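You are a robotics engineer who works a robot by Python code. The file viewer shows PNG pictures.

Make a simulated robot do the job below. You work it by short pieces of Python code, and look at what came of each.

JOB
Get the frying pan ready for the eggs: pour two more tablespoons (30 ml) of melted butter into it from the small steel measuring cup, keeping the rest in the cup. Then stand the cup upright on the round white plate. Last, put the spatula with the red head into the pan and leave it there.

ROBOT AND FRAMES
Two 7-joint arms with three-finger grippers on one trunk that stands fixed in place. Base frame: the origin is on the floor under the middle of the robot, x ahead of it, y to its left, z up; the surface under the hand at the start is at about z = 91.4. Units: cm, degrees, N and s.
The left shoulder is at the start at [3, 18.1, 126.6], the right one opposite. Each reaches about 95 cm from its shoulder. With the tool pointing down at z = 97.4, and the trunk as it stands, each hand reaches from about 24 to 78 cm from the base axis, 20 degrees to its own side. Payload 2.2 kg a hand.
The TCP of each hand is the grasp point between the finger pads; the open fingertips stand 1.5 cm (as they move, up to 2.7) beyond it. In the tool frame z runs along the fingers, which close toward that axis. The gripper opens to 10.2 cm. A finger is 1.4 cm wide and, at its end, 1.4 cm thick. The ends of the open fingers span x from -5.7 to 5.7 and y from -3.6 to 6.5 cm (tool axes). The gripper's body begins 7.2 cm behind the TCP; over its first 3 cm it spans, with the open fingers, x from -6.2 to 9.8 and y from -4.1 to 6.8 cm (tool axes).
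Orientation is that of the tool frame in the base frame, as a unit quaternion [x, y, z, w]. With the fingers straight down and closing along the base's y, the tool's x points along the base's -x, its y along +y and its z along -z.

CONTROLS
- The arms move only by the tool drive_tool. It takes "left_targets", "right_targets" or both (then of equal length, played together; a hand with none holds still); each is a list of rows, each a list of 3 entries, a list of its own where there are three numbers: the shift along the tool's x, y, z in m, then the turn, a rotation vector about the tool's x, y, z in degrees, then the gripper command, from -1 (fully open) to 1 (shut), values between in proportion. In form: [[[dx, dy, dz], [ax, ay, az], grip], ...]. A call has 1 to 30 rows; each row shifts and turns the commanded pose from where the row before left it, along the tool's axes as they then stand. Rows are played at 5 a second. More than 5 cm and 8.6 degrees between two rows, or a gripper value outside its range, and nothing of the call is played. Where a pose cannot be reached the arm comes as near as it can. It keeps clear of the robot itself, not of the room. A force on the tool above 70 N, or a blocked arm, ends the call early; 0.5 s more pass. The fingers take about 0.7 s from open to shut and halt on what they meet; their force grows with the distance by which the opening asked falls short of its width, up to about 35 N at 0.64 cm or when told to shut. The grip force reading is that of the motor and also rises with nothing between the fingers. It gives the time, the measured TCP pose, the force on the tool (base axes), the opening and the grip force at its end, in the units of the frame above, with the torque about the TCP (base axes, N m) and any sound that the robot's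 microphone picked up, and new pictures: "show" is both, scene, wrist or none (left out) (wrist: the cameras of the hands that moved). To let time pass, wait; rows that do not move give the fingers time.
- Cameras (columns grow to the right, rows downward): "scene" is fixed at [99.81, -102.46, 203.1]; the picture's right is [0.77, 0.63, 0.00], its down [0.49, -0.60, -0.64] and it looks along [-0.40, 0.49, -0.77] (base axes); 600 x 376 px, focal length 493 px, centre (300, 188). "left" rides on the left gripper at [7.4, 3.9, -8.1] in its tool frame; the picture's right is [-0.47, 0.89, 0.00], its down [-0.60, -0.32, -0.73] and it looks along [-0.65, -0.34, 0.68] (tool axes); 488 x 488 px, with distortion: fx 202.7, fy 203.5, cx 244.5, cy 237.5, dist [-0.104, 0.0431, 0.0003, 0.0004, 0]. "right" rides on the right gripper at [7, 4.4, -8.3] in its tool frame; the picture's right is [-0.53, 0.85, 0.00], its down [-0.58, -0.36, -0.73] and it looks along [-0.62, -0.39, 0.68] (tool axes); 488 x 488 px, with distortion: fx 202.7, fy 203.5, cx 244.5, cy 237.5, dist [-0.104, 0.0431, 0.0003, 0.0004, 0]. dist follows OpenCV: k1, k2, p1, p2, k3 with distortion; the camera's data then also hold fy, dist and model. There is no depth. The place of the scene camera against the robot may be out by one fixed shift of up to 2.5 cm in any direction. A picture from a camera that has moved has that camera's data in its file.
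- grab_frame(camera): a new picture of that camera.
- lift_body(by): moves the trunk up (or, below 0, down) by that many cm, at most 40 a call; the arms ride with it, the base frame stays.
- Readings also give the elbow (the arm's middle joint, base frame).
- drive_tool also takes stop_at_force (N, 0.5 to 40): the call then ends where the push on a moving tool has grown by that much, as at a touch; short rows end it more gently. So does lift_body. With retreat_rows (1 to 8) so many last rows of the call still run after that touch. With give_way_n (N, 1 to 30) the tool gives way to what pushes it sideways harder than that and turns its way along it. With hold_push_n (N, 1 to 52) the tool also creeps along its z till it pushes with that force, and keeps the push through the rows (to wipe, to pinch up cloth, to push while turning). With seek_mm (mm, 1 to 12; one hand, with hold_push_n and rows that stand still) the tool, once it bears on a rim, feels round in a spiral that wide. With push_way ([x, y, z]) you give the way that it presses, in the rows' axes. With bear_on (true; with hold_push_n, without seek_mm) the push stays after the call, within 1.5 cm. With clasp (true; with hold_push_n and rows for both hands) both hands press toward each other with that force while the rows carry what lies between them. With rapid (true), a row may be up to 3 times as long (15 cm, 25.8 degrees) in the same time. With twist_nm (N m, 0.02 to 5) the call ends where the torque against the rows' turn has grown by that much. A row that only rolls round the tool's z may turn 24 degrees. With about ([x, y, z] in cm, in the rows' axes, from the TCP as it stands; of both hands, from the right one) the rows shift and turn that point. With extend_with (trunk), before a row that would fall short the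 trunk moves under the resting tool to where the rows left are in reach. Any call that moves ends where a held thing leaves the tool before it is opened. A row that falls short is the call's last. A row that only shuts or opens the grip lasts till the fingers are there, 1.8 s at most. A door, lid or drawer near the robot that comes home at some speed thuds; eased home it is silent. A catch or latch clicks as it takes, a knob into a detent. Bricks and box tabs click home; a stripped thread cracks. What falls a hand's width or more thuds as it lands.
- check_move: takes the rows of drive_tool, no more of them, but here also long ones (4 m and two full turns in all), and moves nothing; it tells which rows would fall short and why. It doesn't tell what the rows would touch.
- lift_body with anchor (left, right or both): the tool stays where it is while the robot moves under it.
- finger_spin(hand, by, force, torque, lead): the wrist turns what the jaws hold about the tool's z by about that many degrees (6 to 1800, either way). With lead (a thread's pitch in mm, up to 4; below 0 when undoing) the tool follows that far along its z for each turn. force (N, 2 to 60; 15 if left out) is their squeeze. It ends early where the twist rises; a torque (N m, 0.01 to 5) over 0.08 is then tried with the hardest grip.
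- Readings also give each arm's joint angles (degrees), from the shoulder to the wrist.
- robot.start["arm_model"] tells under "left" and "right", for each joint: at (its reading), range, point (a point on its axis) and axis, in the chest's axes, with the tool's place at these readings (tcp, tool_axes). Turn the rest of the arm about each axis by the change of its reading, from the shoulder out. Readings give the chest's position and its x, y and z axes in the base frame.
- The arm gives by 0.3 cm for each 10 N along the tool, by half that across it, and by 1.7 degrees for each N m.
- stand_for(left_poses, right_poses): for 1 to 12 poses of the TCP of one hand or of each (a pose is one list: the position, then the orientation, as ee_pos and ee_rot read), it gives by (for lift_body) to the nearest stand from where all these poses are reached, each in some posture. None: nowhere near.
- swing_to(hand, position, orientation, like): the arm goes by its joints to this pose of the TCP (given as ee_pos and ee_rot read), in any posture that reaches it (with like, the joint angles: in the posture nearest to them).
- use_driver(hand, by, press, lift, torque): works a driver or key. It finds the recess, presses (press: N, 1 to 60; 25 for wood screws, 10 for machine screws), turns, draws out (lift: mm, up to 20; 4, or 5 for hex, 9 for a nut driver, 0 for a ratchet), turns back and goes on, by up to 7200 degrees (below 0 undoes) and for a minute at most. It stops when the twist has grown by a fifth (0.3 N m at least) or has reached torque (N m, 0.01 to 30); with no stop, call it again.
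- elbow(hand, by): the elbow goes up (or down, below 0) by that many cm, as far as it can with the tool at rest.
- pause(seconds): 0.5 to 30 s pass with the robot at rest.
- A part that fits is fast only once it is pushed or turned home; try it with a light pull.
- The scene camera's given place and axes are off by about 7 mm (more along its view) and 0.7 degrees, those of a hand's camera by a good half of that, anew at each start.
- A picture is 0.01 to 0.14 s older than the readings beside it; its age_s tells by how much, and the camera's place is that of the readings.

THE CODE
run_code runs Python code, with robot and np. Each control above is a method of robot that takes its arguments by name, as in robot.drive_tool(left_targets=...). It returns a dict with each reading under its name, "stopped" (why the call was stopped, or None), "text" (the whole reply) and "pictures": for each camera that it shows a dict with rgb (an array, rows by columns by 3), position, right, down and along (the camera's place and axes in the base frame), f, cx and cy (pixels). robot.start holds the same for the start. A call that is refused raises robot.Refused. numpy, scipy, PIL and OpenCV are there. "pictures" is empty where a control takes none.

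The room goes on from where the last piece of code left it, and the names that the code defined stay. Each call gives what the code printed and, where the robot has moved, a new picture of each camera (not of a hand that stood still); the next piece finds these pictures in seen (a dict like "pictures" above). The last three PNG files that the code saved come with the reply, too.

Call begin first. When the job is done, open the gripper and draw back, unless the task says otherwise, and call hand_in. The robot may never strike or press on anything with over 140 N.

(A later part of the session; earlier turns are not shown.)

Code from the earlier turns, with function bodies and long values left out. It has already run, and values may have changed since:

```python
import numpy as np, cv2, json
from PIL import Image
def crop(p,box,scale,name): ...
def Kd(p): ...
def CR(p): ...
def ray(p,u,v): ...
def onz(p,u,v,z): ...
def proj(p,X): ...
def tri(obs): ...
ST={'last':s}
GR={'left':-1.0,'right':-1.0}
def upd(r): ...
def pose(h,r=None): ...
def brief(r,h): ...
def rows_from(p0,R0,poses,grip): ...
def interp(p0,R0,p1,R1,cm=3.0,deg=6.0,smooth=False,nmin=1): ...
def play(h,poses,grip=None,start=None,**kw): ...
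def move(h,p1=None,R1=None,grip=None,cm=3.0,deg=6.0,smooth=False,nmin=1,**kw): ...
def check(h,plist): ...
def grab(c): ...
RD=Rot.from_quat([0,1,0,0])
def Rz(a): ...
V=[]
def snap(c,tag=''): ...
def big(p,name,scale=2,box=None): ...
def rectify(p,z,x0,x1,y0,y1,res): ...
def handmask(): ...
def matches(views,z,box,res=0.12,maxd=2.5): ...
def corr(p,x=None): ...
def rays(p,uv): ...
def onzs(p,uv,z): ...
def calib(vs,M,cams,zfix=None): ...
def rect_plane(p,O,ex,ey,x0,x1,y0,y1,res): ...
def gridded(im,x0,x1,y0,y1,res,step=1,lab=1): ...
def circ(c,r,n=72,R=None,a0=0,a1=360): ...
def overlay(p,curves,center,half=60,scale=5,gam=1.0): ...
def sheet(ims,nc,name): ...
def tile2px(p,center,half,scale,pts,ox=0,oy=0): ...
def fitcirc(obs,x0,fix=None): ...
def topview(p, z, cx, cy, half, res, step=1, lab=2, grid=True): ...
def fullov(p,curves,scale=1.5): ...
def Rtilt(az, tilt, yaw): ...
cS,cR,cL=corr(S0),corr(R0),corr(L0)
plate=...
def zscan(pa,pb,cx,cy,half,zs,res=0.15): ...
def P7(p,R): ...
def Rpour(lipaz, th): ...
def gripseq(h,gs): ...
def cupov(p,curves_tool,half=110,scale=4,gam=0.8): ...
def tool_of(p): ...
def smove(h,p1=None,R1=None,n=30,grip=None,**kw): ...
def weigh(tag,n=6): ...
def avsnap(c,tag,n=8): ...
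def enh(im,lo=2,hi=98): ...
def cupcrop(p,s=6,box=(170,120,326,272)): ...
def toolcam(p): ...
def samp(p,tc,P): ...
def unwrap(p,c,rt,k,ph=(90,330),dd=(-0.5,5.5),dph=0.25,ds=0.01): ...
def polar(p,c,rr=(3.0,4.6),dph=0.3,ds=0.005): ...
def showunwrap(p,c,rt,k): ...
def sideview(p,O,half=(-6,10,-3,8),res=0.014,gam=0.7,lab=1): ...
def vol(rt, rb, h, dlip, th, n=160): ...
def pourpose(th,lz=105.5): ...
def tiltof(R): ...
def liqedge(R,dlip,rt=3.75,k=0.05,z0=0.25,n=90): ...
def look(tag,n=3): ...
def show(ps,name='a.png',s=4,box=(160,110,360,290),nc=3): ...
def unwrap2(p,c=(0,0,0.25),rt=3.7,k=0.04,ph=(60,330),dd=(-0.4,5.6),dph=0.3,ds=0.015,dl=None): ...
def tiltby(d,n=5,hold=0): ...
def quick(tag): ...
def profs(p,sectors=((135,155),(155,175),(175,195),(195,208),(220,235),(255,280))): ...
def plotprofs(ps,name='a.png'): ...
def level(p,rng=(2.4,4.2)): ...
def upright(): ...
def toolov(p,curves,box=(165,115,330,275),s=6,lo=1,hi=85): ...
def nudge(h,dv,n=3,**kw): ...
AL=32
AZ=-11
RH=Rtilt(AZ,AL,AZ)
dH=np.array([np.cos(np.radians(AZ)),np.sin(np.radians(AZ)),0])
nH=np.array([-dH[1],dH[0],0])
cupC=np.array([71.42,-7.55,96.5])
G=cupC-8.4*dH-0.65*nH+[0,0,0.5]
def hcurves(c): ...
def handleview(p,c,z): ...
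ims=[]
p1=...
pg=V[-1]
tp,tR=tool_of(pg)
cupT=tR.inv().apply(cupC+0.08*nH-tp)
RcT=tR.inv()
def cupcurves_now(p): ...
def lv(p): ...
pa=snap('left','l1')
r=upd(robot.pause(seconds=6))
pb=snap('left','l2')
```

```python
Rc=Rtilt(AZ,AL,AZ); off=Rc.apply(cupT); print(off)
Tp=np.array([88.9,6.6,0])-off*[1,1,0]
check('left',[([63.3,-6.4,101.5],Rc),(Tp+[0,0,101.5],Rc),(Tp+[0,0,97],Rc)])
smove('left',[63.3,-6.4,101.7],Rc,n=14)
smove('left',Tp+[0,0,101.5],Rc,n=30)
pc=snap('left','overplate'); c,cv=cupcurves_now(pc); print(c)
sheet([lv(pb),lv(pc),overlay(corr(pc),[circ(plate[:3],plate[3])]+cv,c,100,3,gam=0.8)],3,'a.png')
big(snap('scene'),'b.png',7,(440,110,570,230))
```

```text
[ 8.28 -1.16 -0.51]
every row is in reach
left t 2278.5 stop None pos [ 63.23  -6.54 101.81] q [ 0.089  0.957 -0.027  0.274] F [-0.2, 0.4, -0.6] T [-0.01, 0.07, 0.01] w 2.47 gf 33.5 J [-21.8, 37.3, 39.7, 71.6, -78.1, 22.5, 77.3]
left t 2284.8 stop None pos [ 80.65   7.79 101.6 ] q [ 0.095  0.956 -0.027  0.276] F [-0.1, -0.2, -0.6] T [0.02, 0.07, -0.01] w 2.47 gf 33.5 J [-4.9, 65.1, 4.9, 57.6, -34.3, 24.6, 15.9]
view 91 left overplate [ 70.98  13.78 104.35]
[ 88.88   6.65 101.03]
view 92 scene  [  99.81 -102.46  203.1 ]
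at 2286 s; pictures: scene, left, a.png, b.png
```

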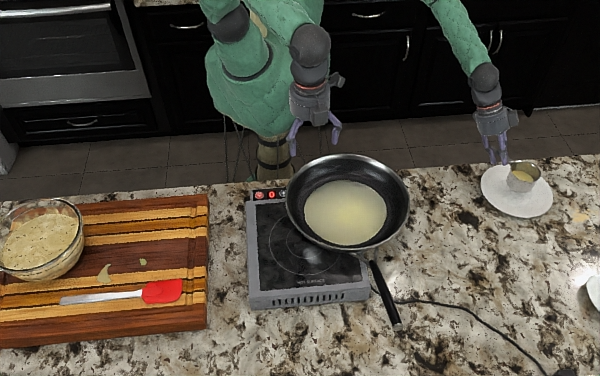

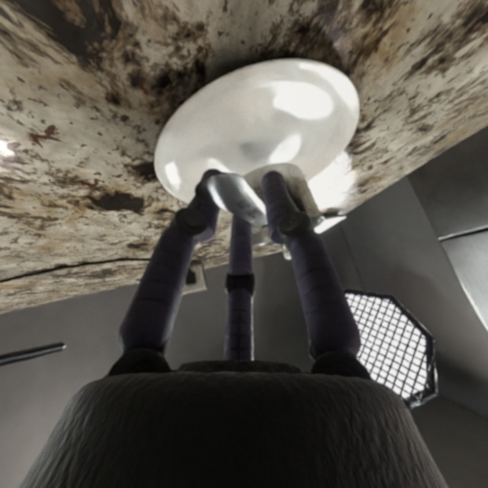

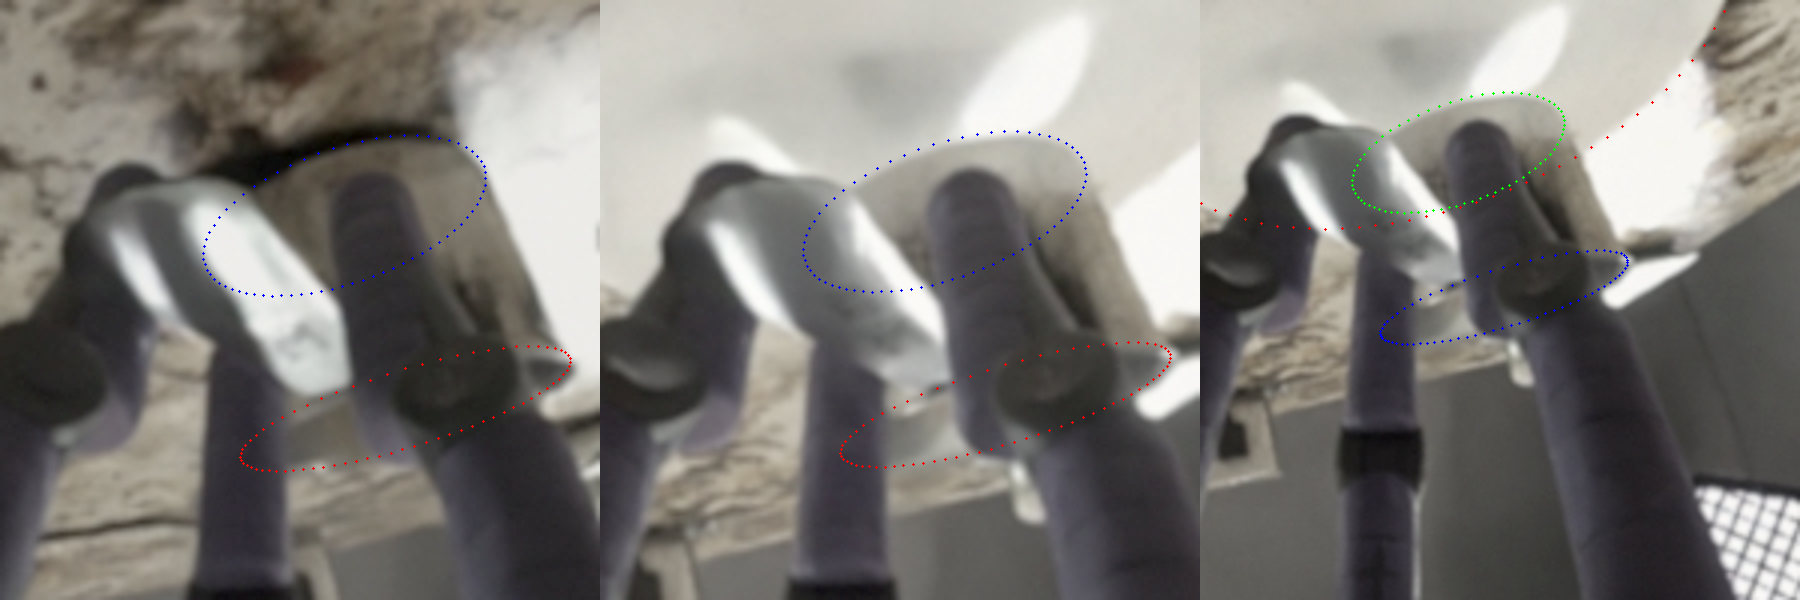

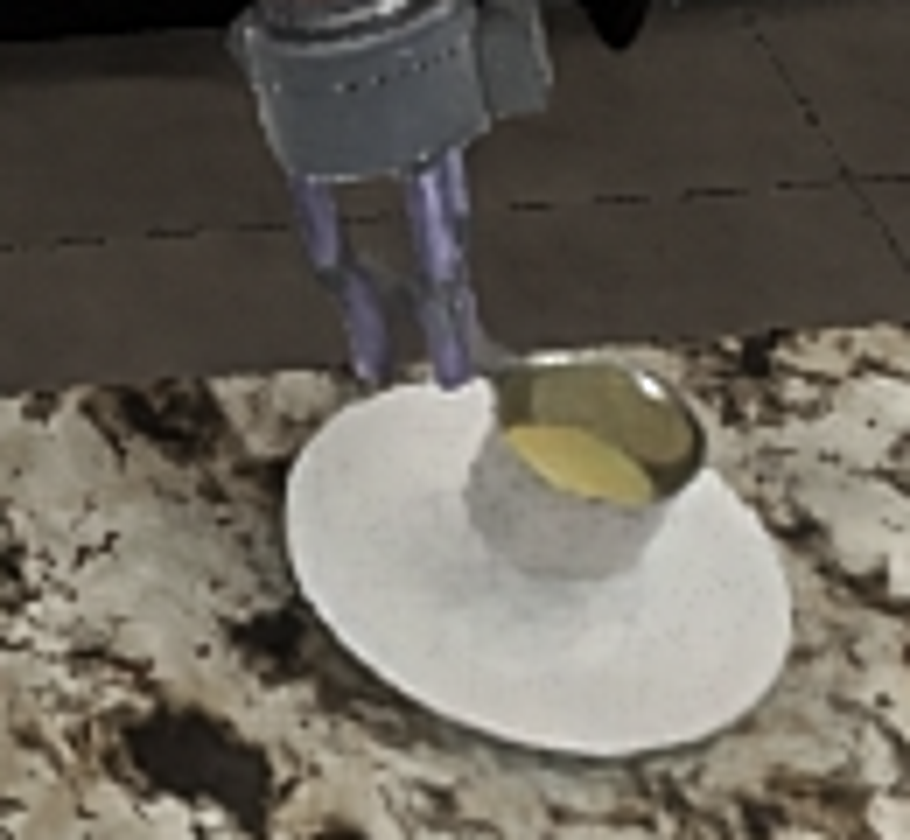

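```python
move('left',Tp+[0,0,99.2],Rc,cm=0.25,stop_at_force=3)
r=move('left',Tp+[0,0,97.1],Rc,cm=0.07,stop_at_force=2.0)
r=upd(robot.pause(seconds=3)); print(r['left_mean force'],r['left_ee_pos'],r['left_torque'])
pd=snap('left','touch'); sheet([lv(pc),lv(pd)],2,'a.png')
```

```text
left t 2288.4 stop None pos [80.71  7.75 99.29] q [ 0.095  0.956 -0.027  0.277] F [-0.1, 0.4, 0.1] T [0.02, 0.08, 0.01] w 2.47 gf 32.9 J [-4.3, 67.1, 5.6, 56.3, -35.4, 23.4, 16.6]
left t 2293.9 stop stopped in row 25 (left hand): the force on the tool changed by as much as was asked; the commanded pose now lies on the row's line, as far along as the tool got pos [80.57  7.79 97.5 ] q [ 0.092  0.956 -0.025  0.277] F [0.4, -0.2, 0.5] T [0.05, -0.04, 0.0] w 2.47 gf 33.5 J [-3.9, 68.3, 6.5, 55.2, -37.5, 22.4, 18.7]
[-0.13, 0.52, 0.49] [80.53, 7.65, 97.62] [0.04, -0.09, 0.03]
view 93 left touch [ 71.02  13.58 100.56]
at 2298 s; pictures: scene, left, a.png
```

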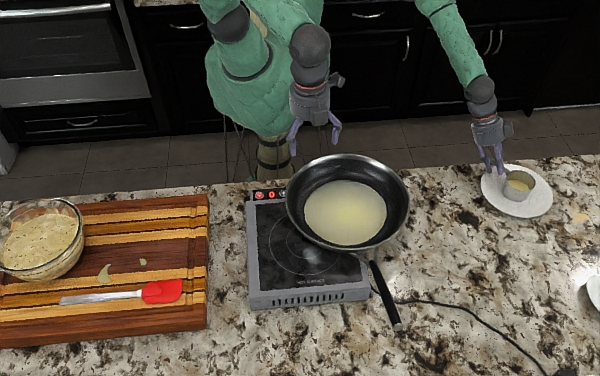

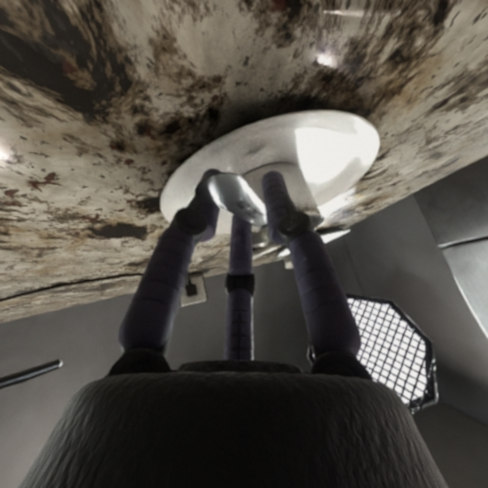

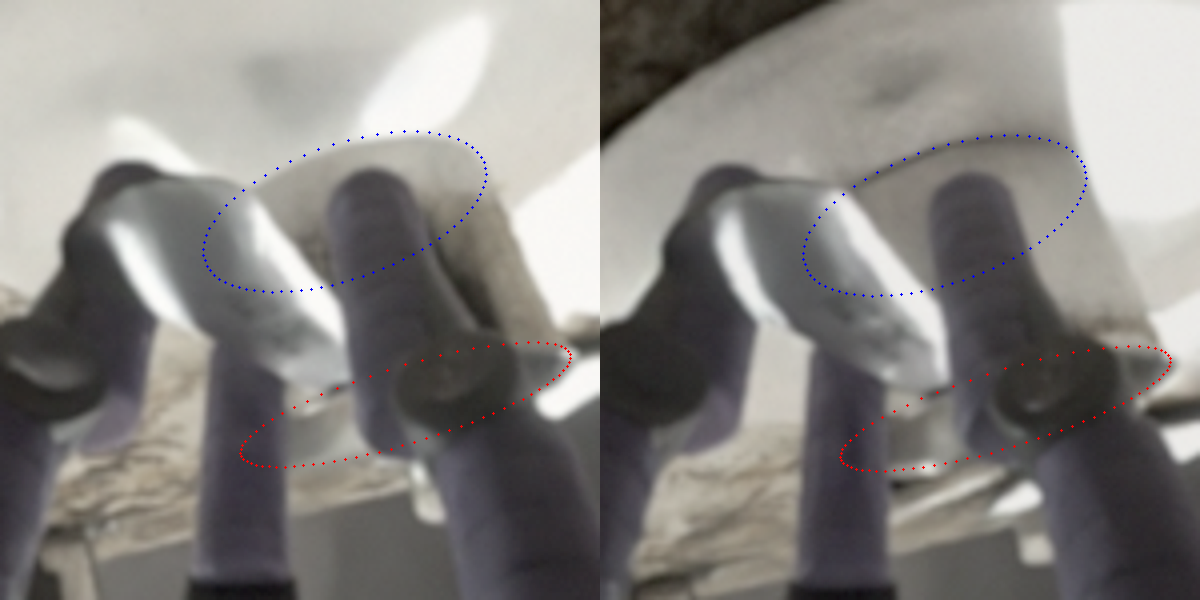

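```python
gripseq('left',[0.52,0.52,0.44,0.44,0.36,0.36,0.28,0.28,0.14,0.14,0.14])
nudge('left',-0.15*nH,n=2)
pe=snap('left','open')
P0,R0_=pose('left'); zt=R0_.apply([0,0,1])
move('left',P0-7*zt,Rc,cm=0.35,stop_at_force=3)
pf=snap('left','back')
smove('left',[72,9,114],Rc,n=16); pg2=snap('left','back2')
sheet([lv(pe),cv2.resize(pf['rgb'][20:300,110:390],(600,600),interpolation=cv2.INTER_CUBIC),cv2.resize(pg2['rgb'][20:300,110:390],(600,600),interpolation=cv2.INTER_CUBIC)],3,'a.png')
big(snap('scene'),'b.png',7,(440,110,570,230))
```

```text
left t 2300.7 stop None pos [80.5   7.67 97.57] q [ 0.091  0.958 -0.027  0.27 ] F [0.2, -0.5, -0.3] T [-0.01, 0.01, 0.04] w 4.2 gf 0.0 J [-3.9, 69.0, 5.7, 54.8, -35.5, 23.5, 17.0]
view 94 left open [ 70.99  13.58 100.59]
left t 2306.6 stop None pos [ 77.09   8.2  103.48] q [ 0.091  0.956 -0.025  0.276] F [0.7, 0.0, -0.3] T [0.0, 0.0, 0.02] w 4.2 gf 0.0 J [-5.4, 54.6, 11.3, 66.6, -42.3, 21.2, 25.2]
view 95 left back [ 67.4   14.24 106.16]
left t 2310.8 stop None pos [ 71.77   9.2  113.97] q [ 0.095  0.957 -0.029  0.274] F [0.2, 0.4, 0.0] T [0.02, 0.0, -0.03] w 4.2 gf 0.1 J [-8.6, 37.7, 12.3, 79.8, -39.2, 24.9, 24.0]
view 96 left back2 [ 62.18  15.03 116.91]
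view 97 scene  [  99.81 -102.46  203.1 ]
at 2312 s; pictures: scene, left, a.png, b.png
```

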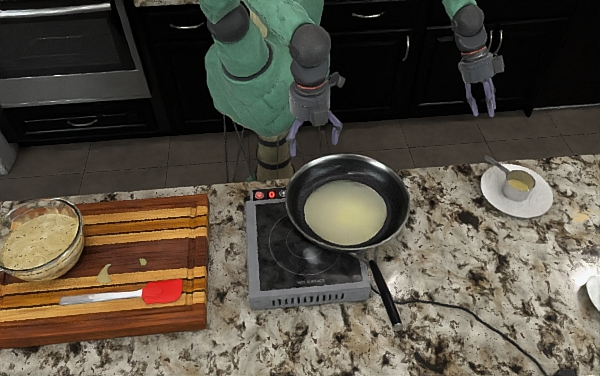

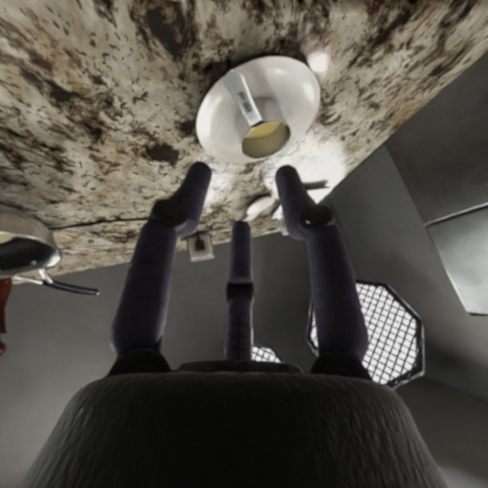

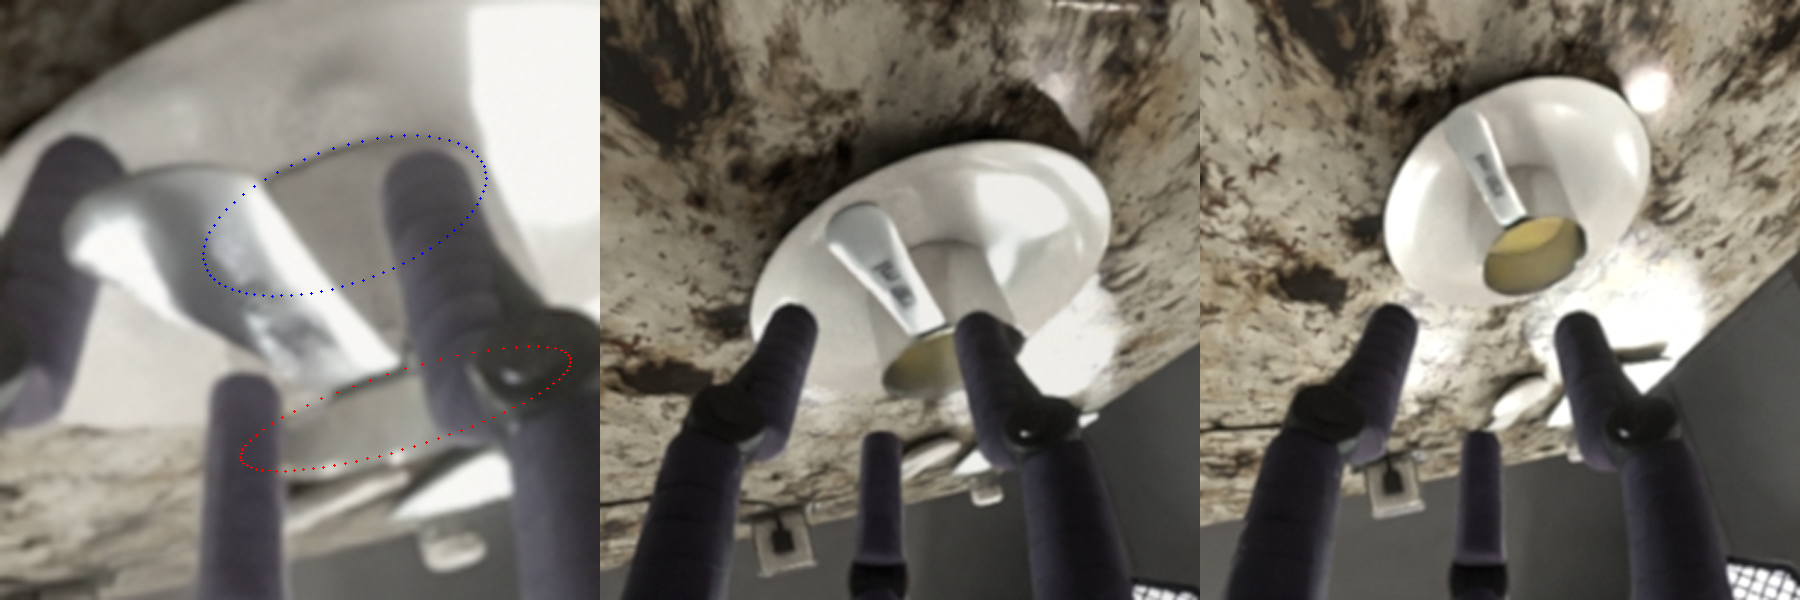

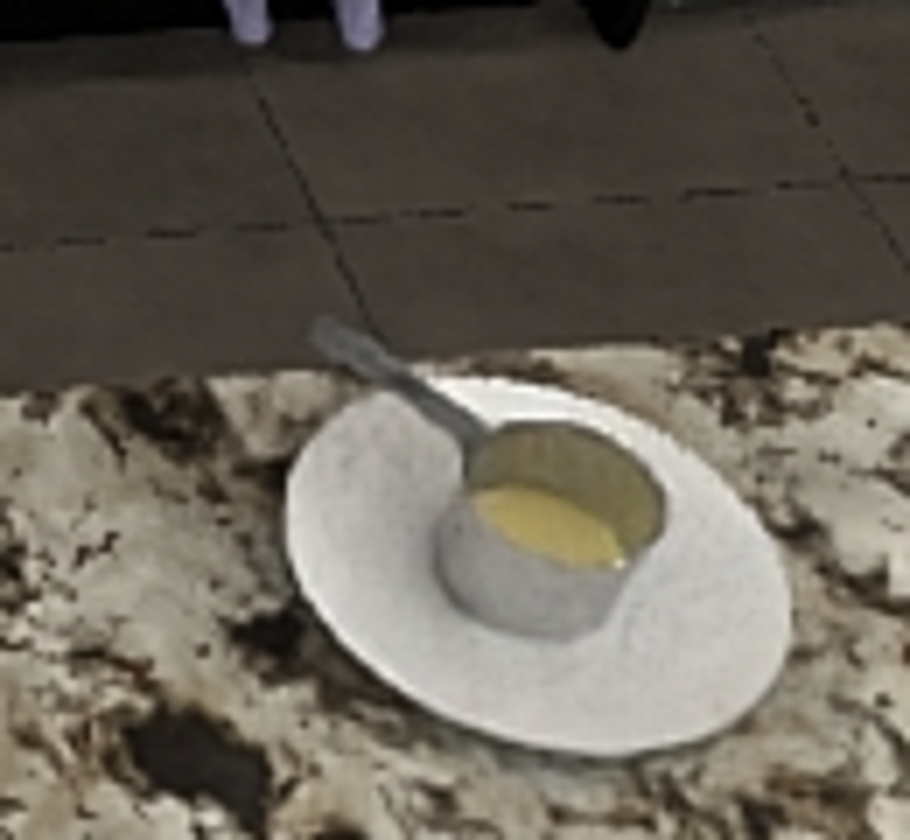

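```python
smove('left',[52,16,126],Rtilt(-80,25,-52),n=22,grip=-1)
smove('right',[34,-72,120],Rz(-20)*RD,n=24)
SV=[]
for P,R in [([33,-80,113],Rtilt(-68,10,-10)),([30,-86,112],Rtilt(-68,18,40)),([31,-85,112],Rtilt(-68,18,-60)),([32,-85,112],Rtilt(-68,18,-130))]:
    smove('right',P,R,n=22); snap('right','spat'); SV.append(len(V)-1)
sheet([V[i]['rgb'] for i in SV],2,'a.png')
sheet([topview(corr(V[i]),96.8,30,-86,16,0.045,lab=2) for i in SV],2,'b.png')
```

```text
left t 2317.0 stop None pos [ 52.2   15.96 125.9 ] q [ 0.427  0.877 -0.177  0.129] F [-0.2, 1.1, -0.2] T [0.02, 0.02, 0.0] w 9.95 gf 0.1 J [0.0, 15.0, 4.2, 98.4, 5.8, 58.1, -55.6]
right t 2322.9 stop None pos [ 33.83 -72.   119.91] q [0.176 0.984 0.001 0.001] F [-0.3, 1.1, 0.6] T [0.03, 0.02, -0.02] w 9.75 gf 0.0 J [55.7, 19.6, 11.9, 60.5, -11.5, 71.5, -33.5]
right t 2327.4 stop None pos [ 33.1  -79.83 113.17] q [ 0.085  0.992 -0.08   0.038] F [-0.4, 0.3, 0.0] T [-0.05, 0.0, -0.01] w 9.75 gf 0.1 J [61.0, 27.2, 13.0, 55.5, -12.5, 56.9, -47.6]
view 98 right spat [ 26.22 -73.22 119.91]
right t 2332.7 stop None pos [ 29.8 -86.3 111.9] q [-0.337  0.929 -0.153  0.006] F [0.2, 0.4, -0.6] T [-0.02, -0.02, -0.01] w 9.75 gf 0.1 J [66.5, 31.8, 10.8, 51.7, -9.7, 49.8, -103.7]
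view 99 right spat [ 20.79 -85.2  119.28]
right t 2337.9 stop None pos [ 31.08 -84.89 111.86] q [ 0.491  0.857 -0.098  0.123] F [-0.2, 1.0, 0.3] T [0.02, 0.03, 0.0] w 9.75 gf 0.0 J [64.9, 28.5, 14.5, 52.9, -11.5, 48.0, -1.6]
view 100 right spat [ 30.46 -74.61 117.46]
right t 2343.3 stop None pos [ 32.01 -85.01 112.13] q [ 0.896  0.415 -0.007  0.159] F [0.4, 0.3, 0.3] T [0.02, -0.02, 0.0] w 9.75 gf 0.0 J [64.1, 28.7, 15.7, 50.5, -11.7, 48.8, 69.7]
view 101 right spat [ 38.89 -80.09 120.2 ]
at 2344 s; pictures: scene, right, left, a.png, b.png
```

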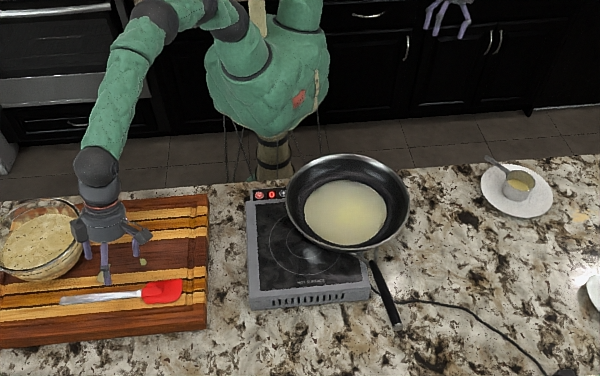

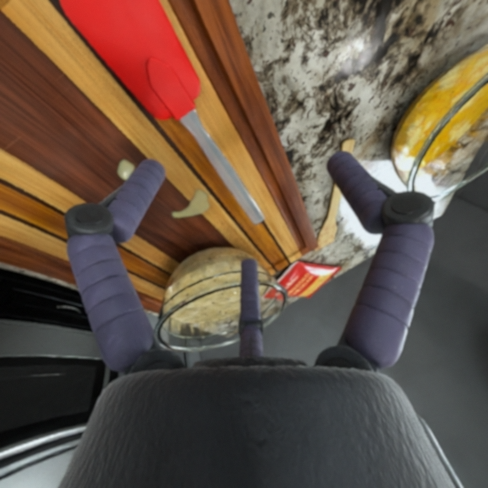

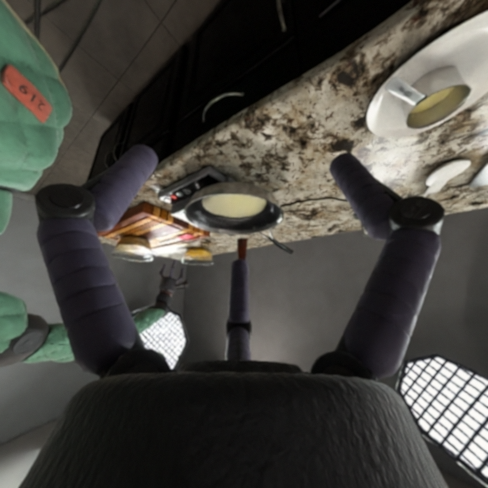

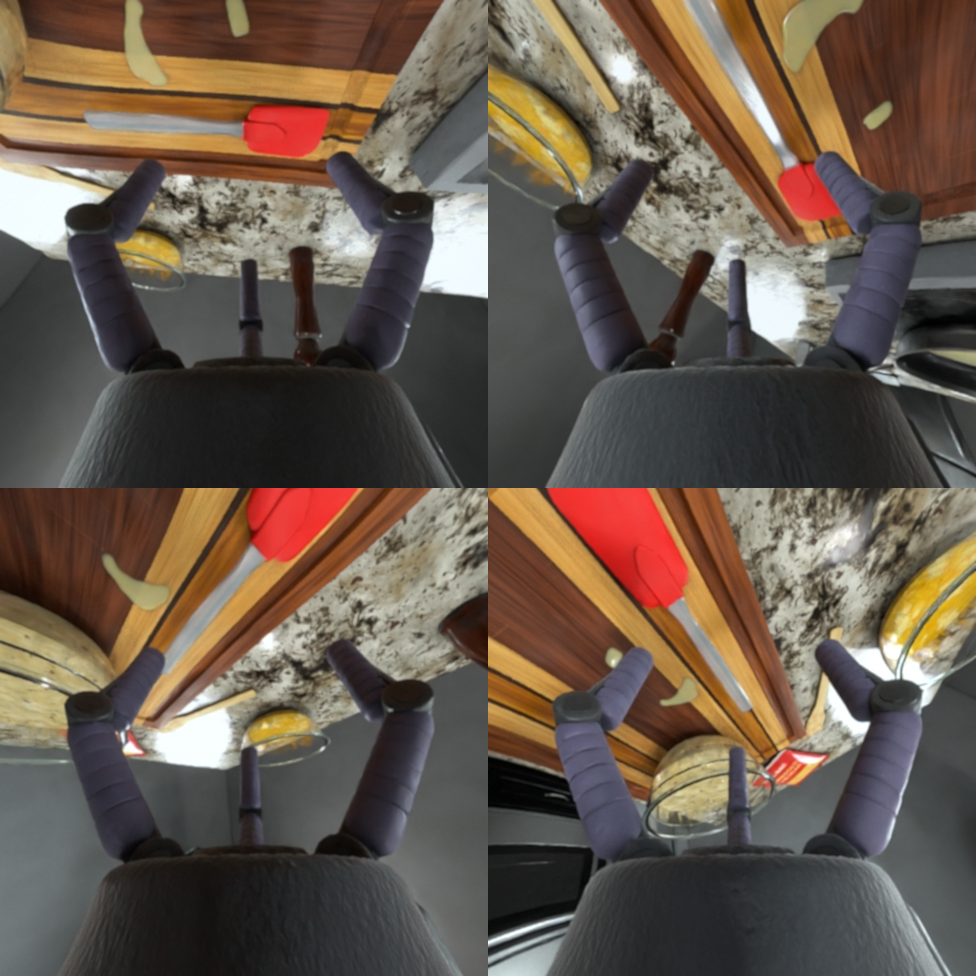

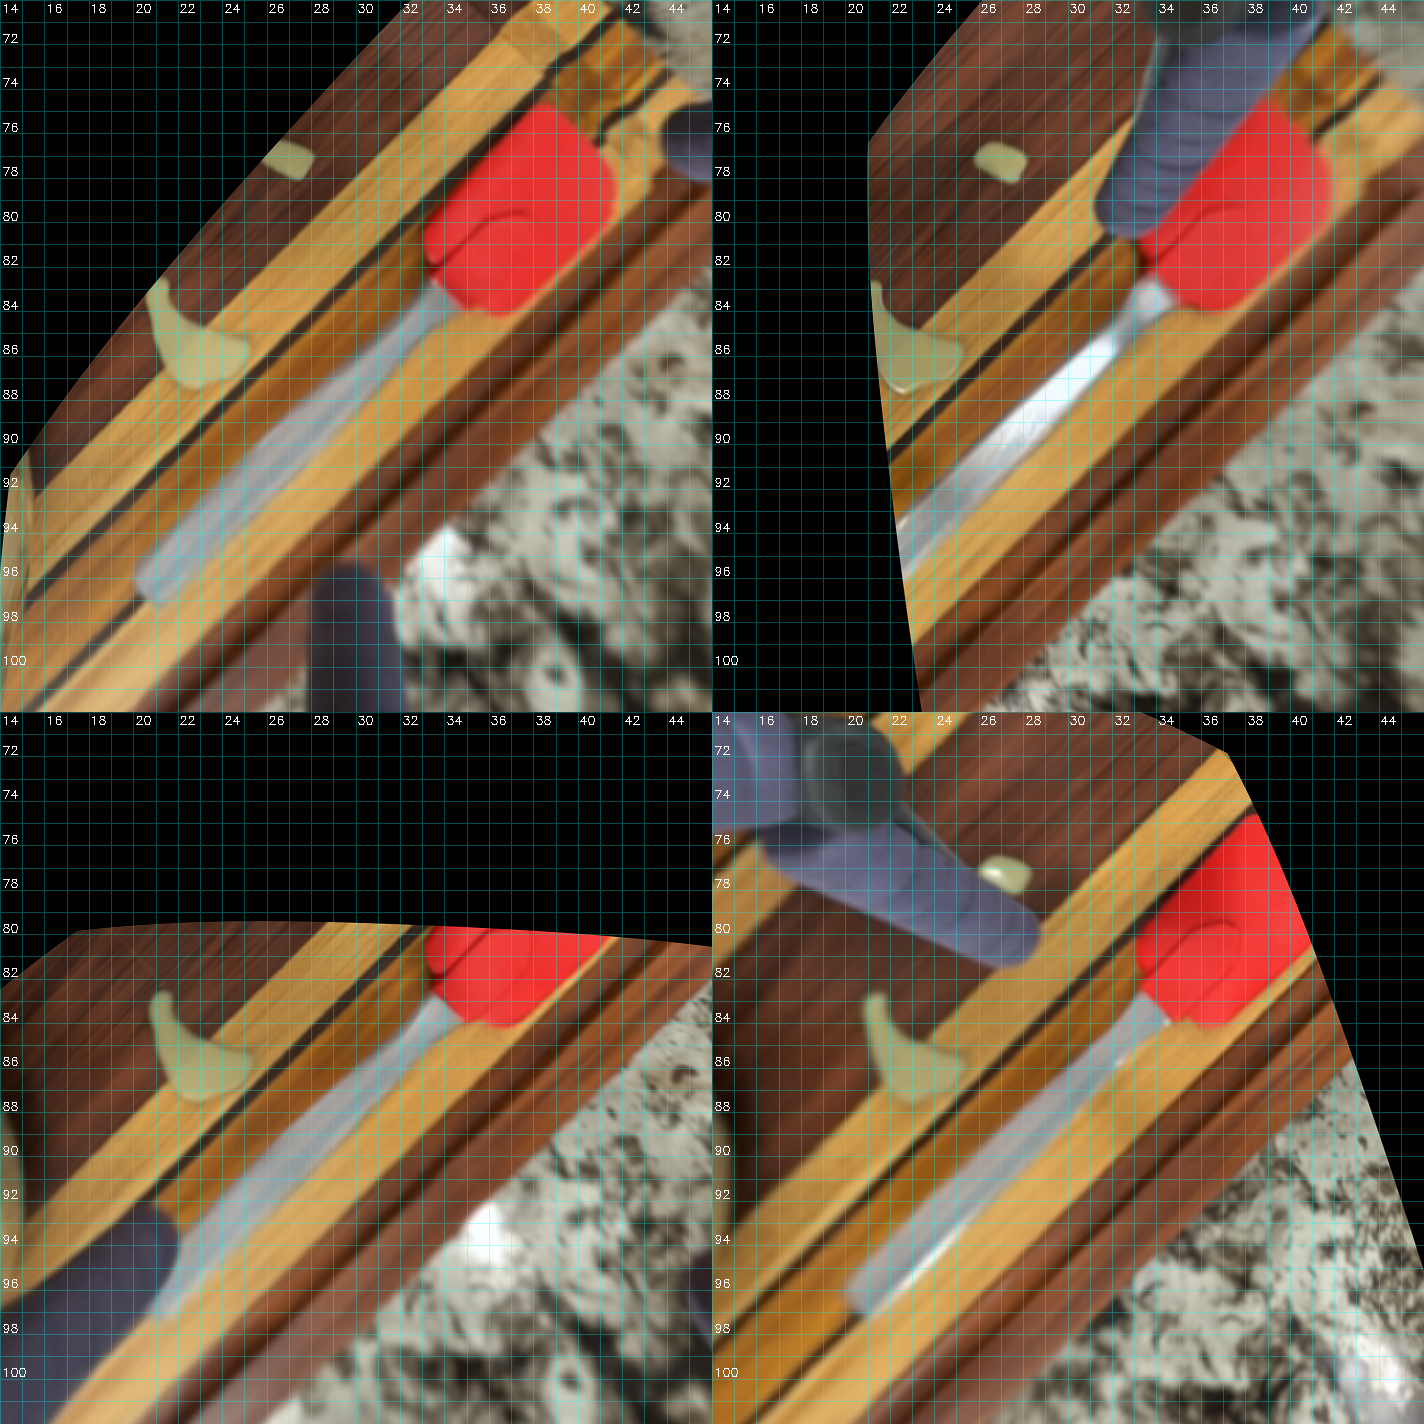

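```python
E0=np.array([20.5,-96.8,0]); dS=np.array([np.cos(np.radians(45)),np.sin(np.radians(45)),0]); nS=np.array([-dS[1],dS[0],0])  # nS points toward the robot side
for sv in (12,14,16):
    for tl in (0,3,5,7,9):
        P=E0+sv*dS+[0,0,99.1]; R=Rtilt(-68,tl,45)
        p0,R0_=pose('right'); r=robot.check_move(right_targets=rows_from(p0,R0_,[(P+[0,3,8],R),(P,R)],GR['right']))
        print(sv,P,tl,r['text'][:230].replace('\n',' | '))
```

```text
12 [ 28.99 -88.31  99.1 ] 0 right hand would fall short: row 2 (row 2: the arm is stretched; short by 5.9 cm and 0.0 degrees; no clear posture reaches the last pose from here; it does with the tool turned by [-21.0, -21.0, 0.0] degrees about the base axes; w
12 [ 28.99 -88.31  99.1 ] 3 right hand would fall short: row 2 (row 2: the arm is stretched; short by 2.0 cm and 0.0 degrees; no clear posture reaches the last pose from here; it does with the tool turned by [-21.0, -21.0, 1.0] degrees about the base axes; w
12 [ 28.99 -88.31  99.1 ] 5 every row is in reach
12 [ 28.99 -88.31  99.1 ] 7 every row is in reach
12 [ 28.99 -88.31  99.1 ] 9 every row is in reach
14 [ 30.4 -86.9  99.1] 0 right hand would fall short: row 2 (row 2: the arm is stretched; short by 3.2 cm and 0.0 degrees; no clear posture reaches the last pose from here; it does with the tool turned by [-21.0, -21.0, 0.0] degrees about the base axes; w
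14 [ 30.4 -86.9  99.1] 3 every row is in reach
14 [ 30.4 -86.9  99.1] 5 every row is in reach
14 [ 30.4 -86.9  99.1] 7 every row is in reach
14 [ 30.4 -86.9  99.1] 9 every row is in reach
16 [ 31.81 -85.49  99.1 ] 0 right hand would fall short: row 2 (row 2: the arm is stretched; short by 0.8 cm and 0.0 degrees; no clear posture reaches the last pose from here; it does with the tool turned by [-21.0, -21.0, 0.0] degrees about the base axes; w
16 [ 31.81 -85.49  99.1 ] 3 every row is in reach
16 [ 31.81 -85.49  99.1 ] 5 every row is in reach
16 [ 31.81 -85.49  99.1 ] 7 every row is in reach
16 [ 31.81 -85.49  99.1 ] 9 every row is in reach
at 2344 s; pictures: scene
```

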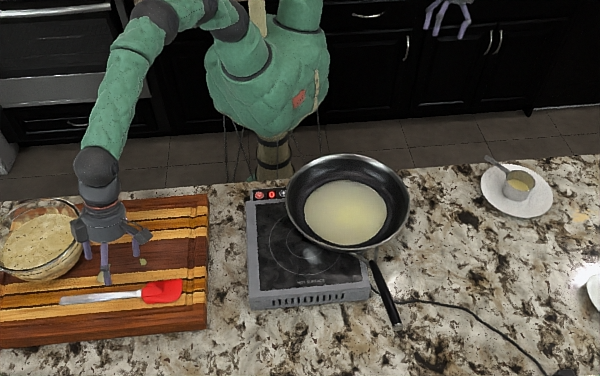

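```python
Rv=Rtilt(-45,42,-13)
Pv=E0+14*dS+4*nS+[0,0,104.5]
check('right',[([30,-80,114],Rtilt(-60,20,-13)),(Pv,Rv)])
smove('right',[30,-80,114],Rtilt(-60,20,-13),n=26)
smove('right',Pv+[0,0,4],Rv,n=18)
move('right',Pv,Rv,cm=0.4,stop_at_force=3)
pv=avsnap('right','lowside',4)
def spatview(p,z,b=(-2,30,-5,5,0.02)):
    return gridded(rect_plane(corr(p),E0+[0,0,z],dS,-nS,*b),*b)
def spatside(p,off,b=(-2,30,-3,2,0.02)):
    return gridded(rect_plane(corr(p),E0+off*nS+[0,0,96.4],dS,np.array([0,0,-1.]),*b),*b)
Image.fromarray(np.vstack([spatview(V[SV[0]],96.8),spatview(V[SV[3]],96.8),spatview(pv,96.8)])).save('a.png')
big(pv,'b.png',2)
```

```text
every row is in reach
right t 2349.3 stop None pos [ 29.9  -79.86 113.84] q [ 0.109  0.979 -0.141  0.103] F [-1.0, -0.9, -0.4] T [-0.01, 0.01, -0.02] w 9.75 gf 0.2 J [64.8, 15.5, 19.0, 68.0, -9.0, 39.5, -48.9]
right t 2353.2 stop None pos [ 27.68 -84.09 108.74] q [ 0.109  0.928 -0.221  0.28 ] F [-0.2, 1.2, -0.2] T [-0.01, -0.01, 0.03] w 9.75 gf 0.1 J [75.3, 10.1, 39.5, 61.8, 53.5, 20.6, -110.7]
right t 2355.8 stop None pos [ 27.44 -84.19 104.45] q [ 0.103  0.927 -0.224  0.281] F [0.2, 0.7, 0.1] T [0.02, 0.01, 0.06] w 9.75 gf 0.1 J [75.9, 12.0, 46.0, 55.8, 60.6, 19.6, -119.0]
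view 102 right lowside [ 19.18 -75.91 105.01]
at 2358 s; pictures: scene, right, a.png, b.png
```

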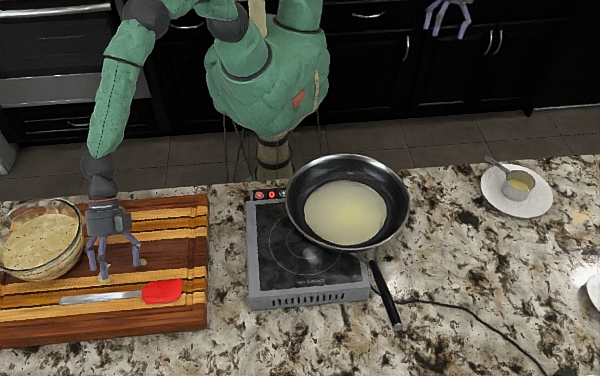

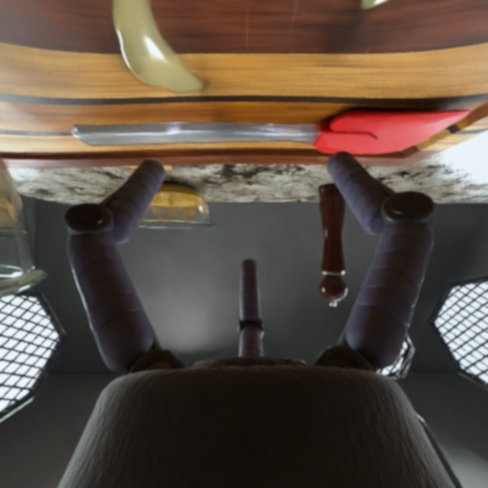

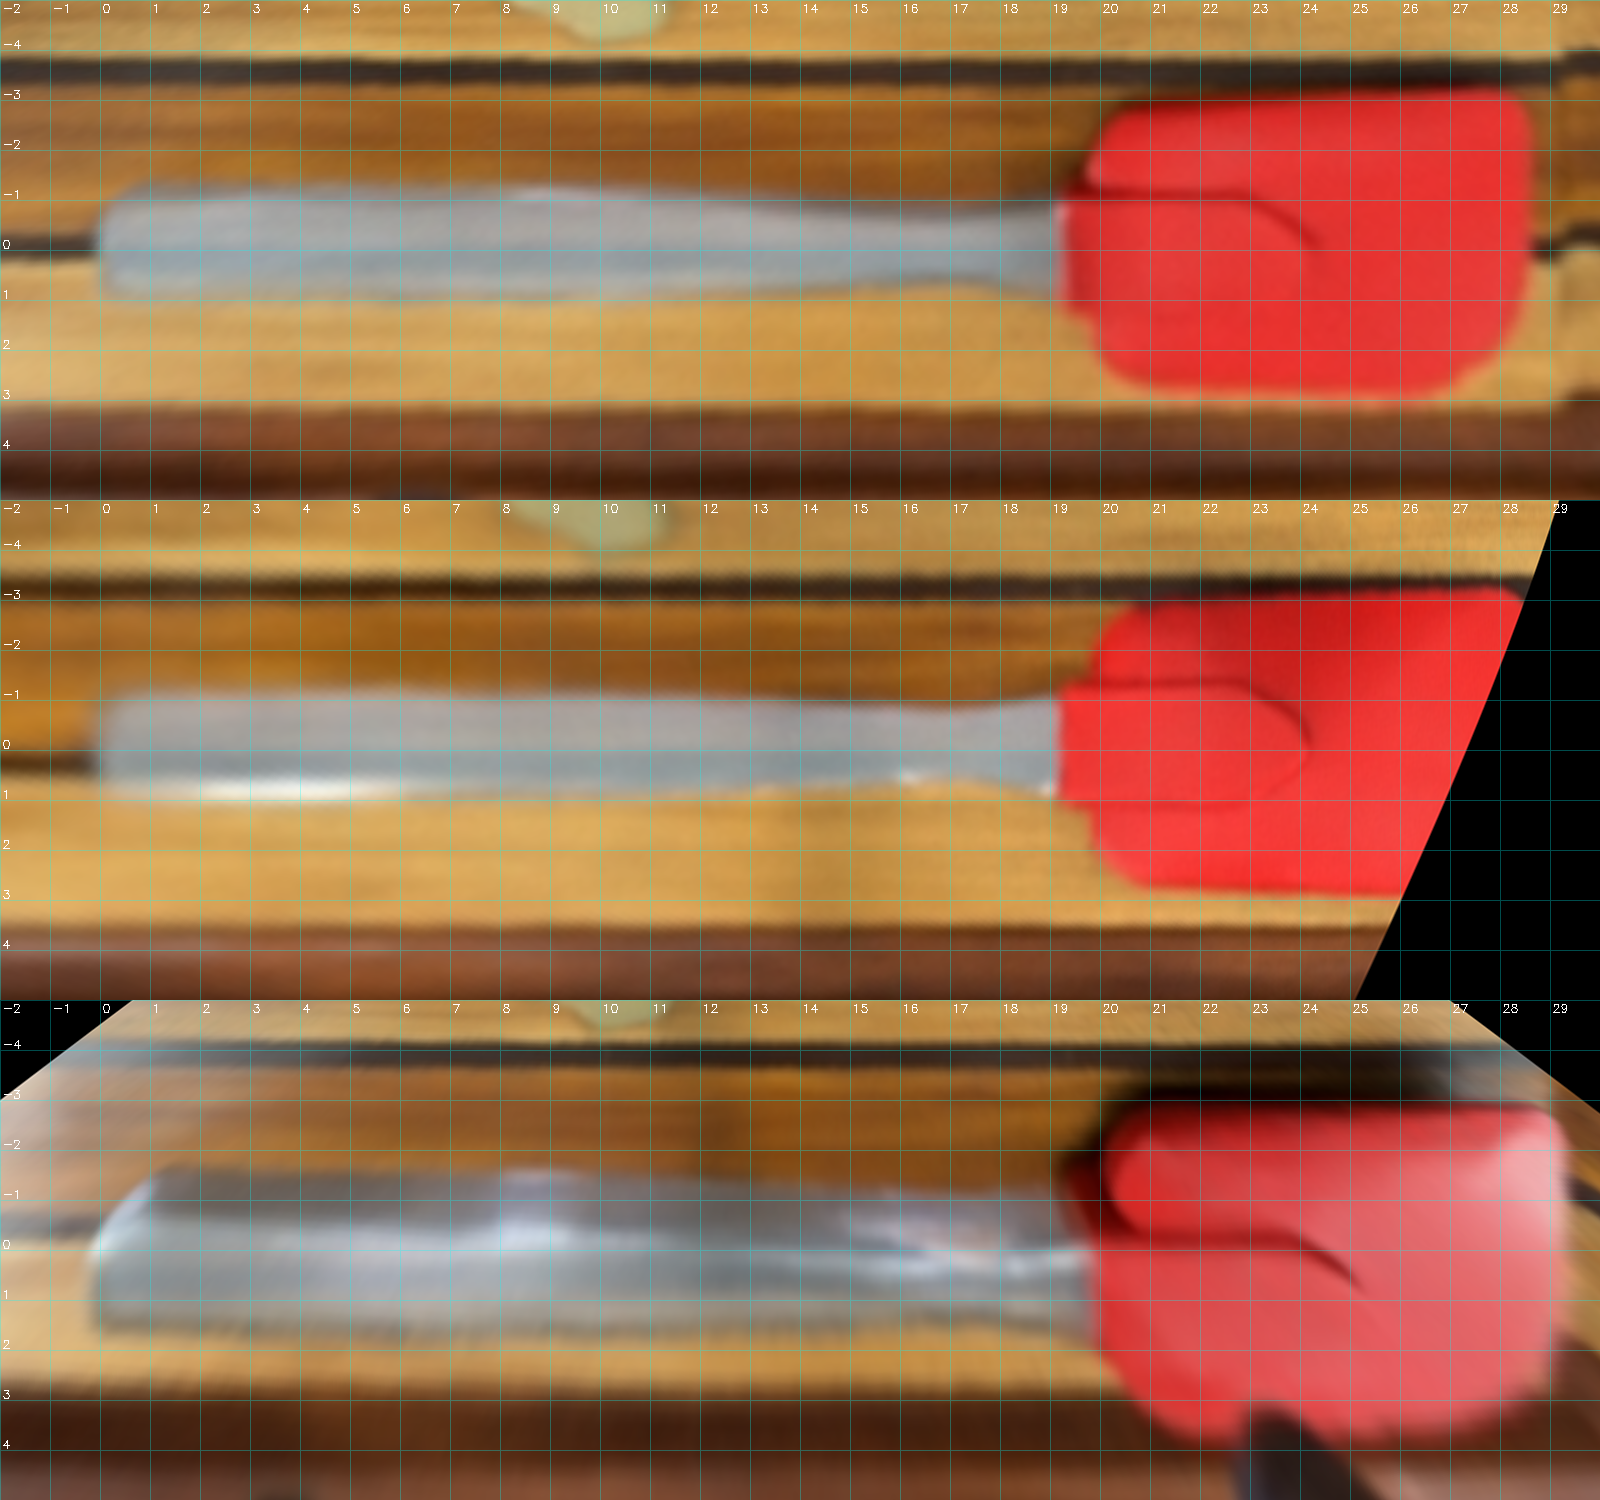

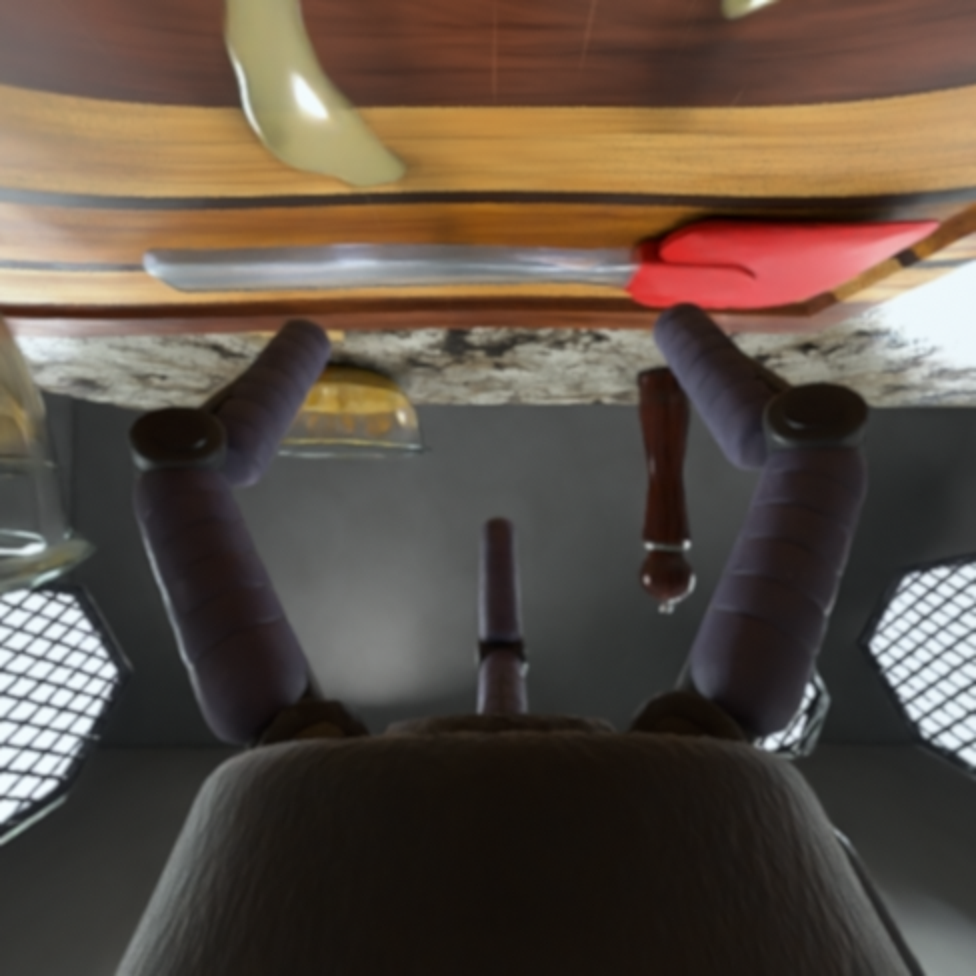

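```python
RS=Rtilt(-68,4,-15); zs=RS.apply([0,0,1])
Q=E0+13.5*dS+0.7*nS+[0,0,96.4]; GS=Q-2.62*zs; print(GS)
smove('right',Pv+[0,1,6],Rv,n=12)
check('right',[([30,-83,110],Rtilt(-68,12,-15)),(GS+[0,0,5],RS),(GS,RS)])
smove('right',[30,-83,110],Rtilt(-68,12,-15),n=20,grip=-0.05)
smove('right',GS+[0,0,4],RS,n=20)
p=snap('right','presp')
Image.fromarray(spatview(p,97.0)).save('a.png')
tp,tR=tool_of(p); tip=tp+tR.apply([0,0,2.62]); print('tip s,n,z',(tip-E0)@dS,(tip-E0)@nS,tip[2],tiltof(tR))
print('hob corners',tri([(cS,220+88/3,130+505/3),(cR,234,206)]),onz(cS,220+452/3,130+472/3,98),onz(cS,220+88/3,130+505/3,98),onz(cS,220+78/3,130+214/3,98))
```

```text
[ 29.48 -86.59  99.01]
right t 2360.7 stop None pos [ 27.44 -83.25 110.49] q [ 0.105  0.927 -0.222  0.283] F [0.5, -0.3, 0.4] T [0.0, 0.01, -0.01] w 9.75 gf 0.1 J [75.2, 6.2, 41.0, 63.5, 52.8, 21.0, -110.2]
every row is in reach
right t 2365.0 stop None pos [ 30.   -82.74 109.9 ] q [ 0.13   0.986 -0.092  0.05 ] F [-0.2, -0.3, 0.9] T [0.01, 0.0, -0.01] w 5.09 gf 0.0 J [65.3, 30.1, 13.1, 54.2, -10.5, 52.5, -46.9]
right t 2369.3 stop None pos [ 29.51 -86.74 102.96] q [ 0.131  0.991 -0.03   0.02 ] F [0.3, -0.2, -0.2] T [-0.04, 0.02, 0.03] w 5.09 gf 0.1 J [67.9, 57.1, 0.4, 29.2, -7.4, 70.5, -52.1]
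view 103 right presp [ 23.66 -80.18 110.72]
tip s,n,z 13.41770006448864 0.5716911863486558 100.39468531565899 (np.float64(4.137338338379522), np.float64(48.698337623794885))
hob corners (array([ 55.73, -68.42,  99.  ]), array([0.24, 0.24])) [ 75.37 -48.2   98.  ] [ 55.16 -68.28  98.  ] [ 34.77 -47.75  98.  ]
at 2370 s; pictures: scene, right, a.png
```

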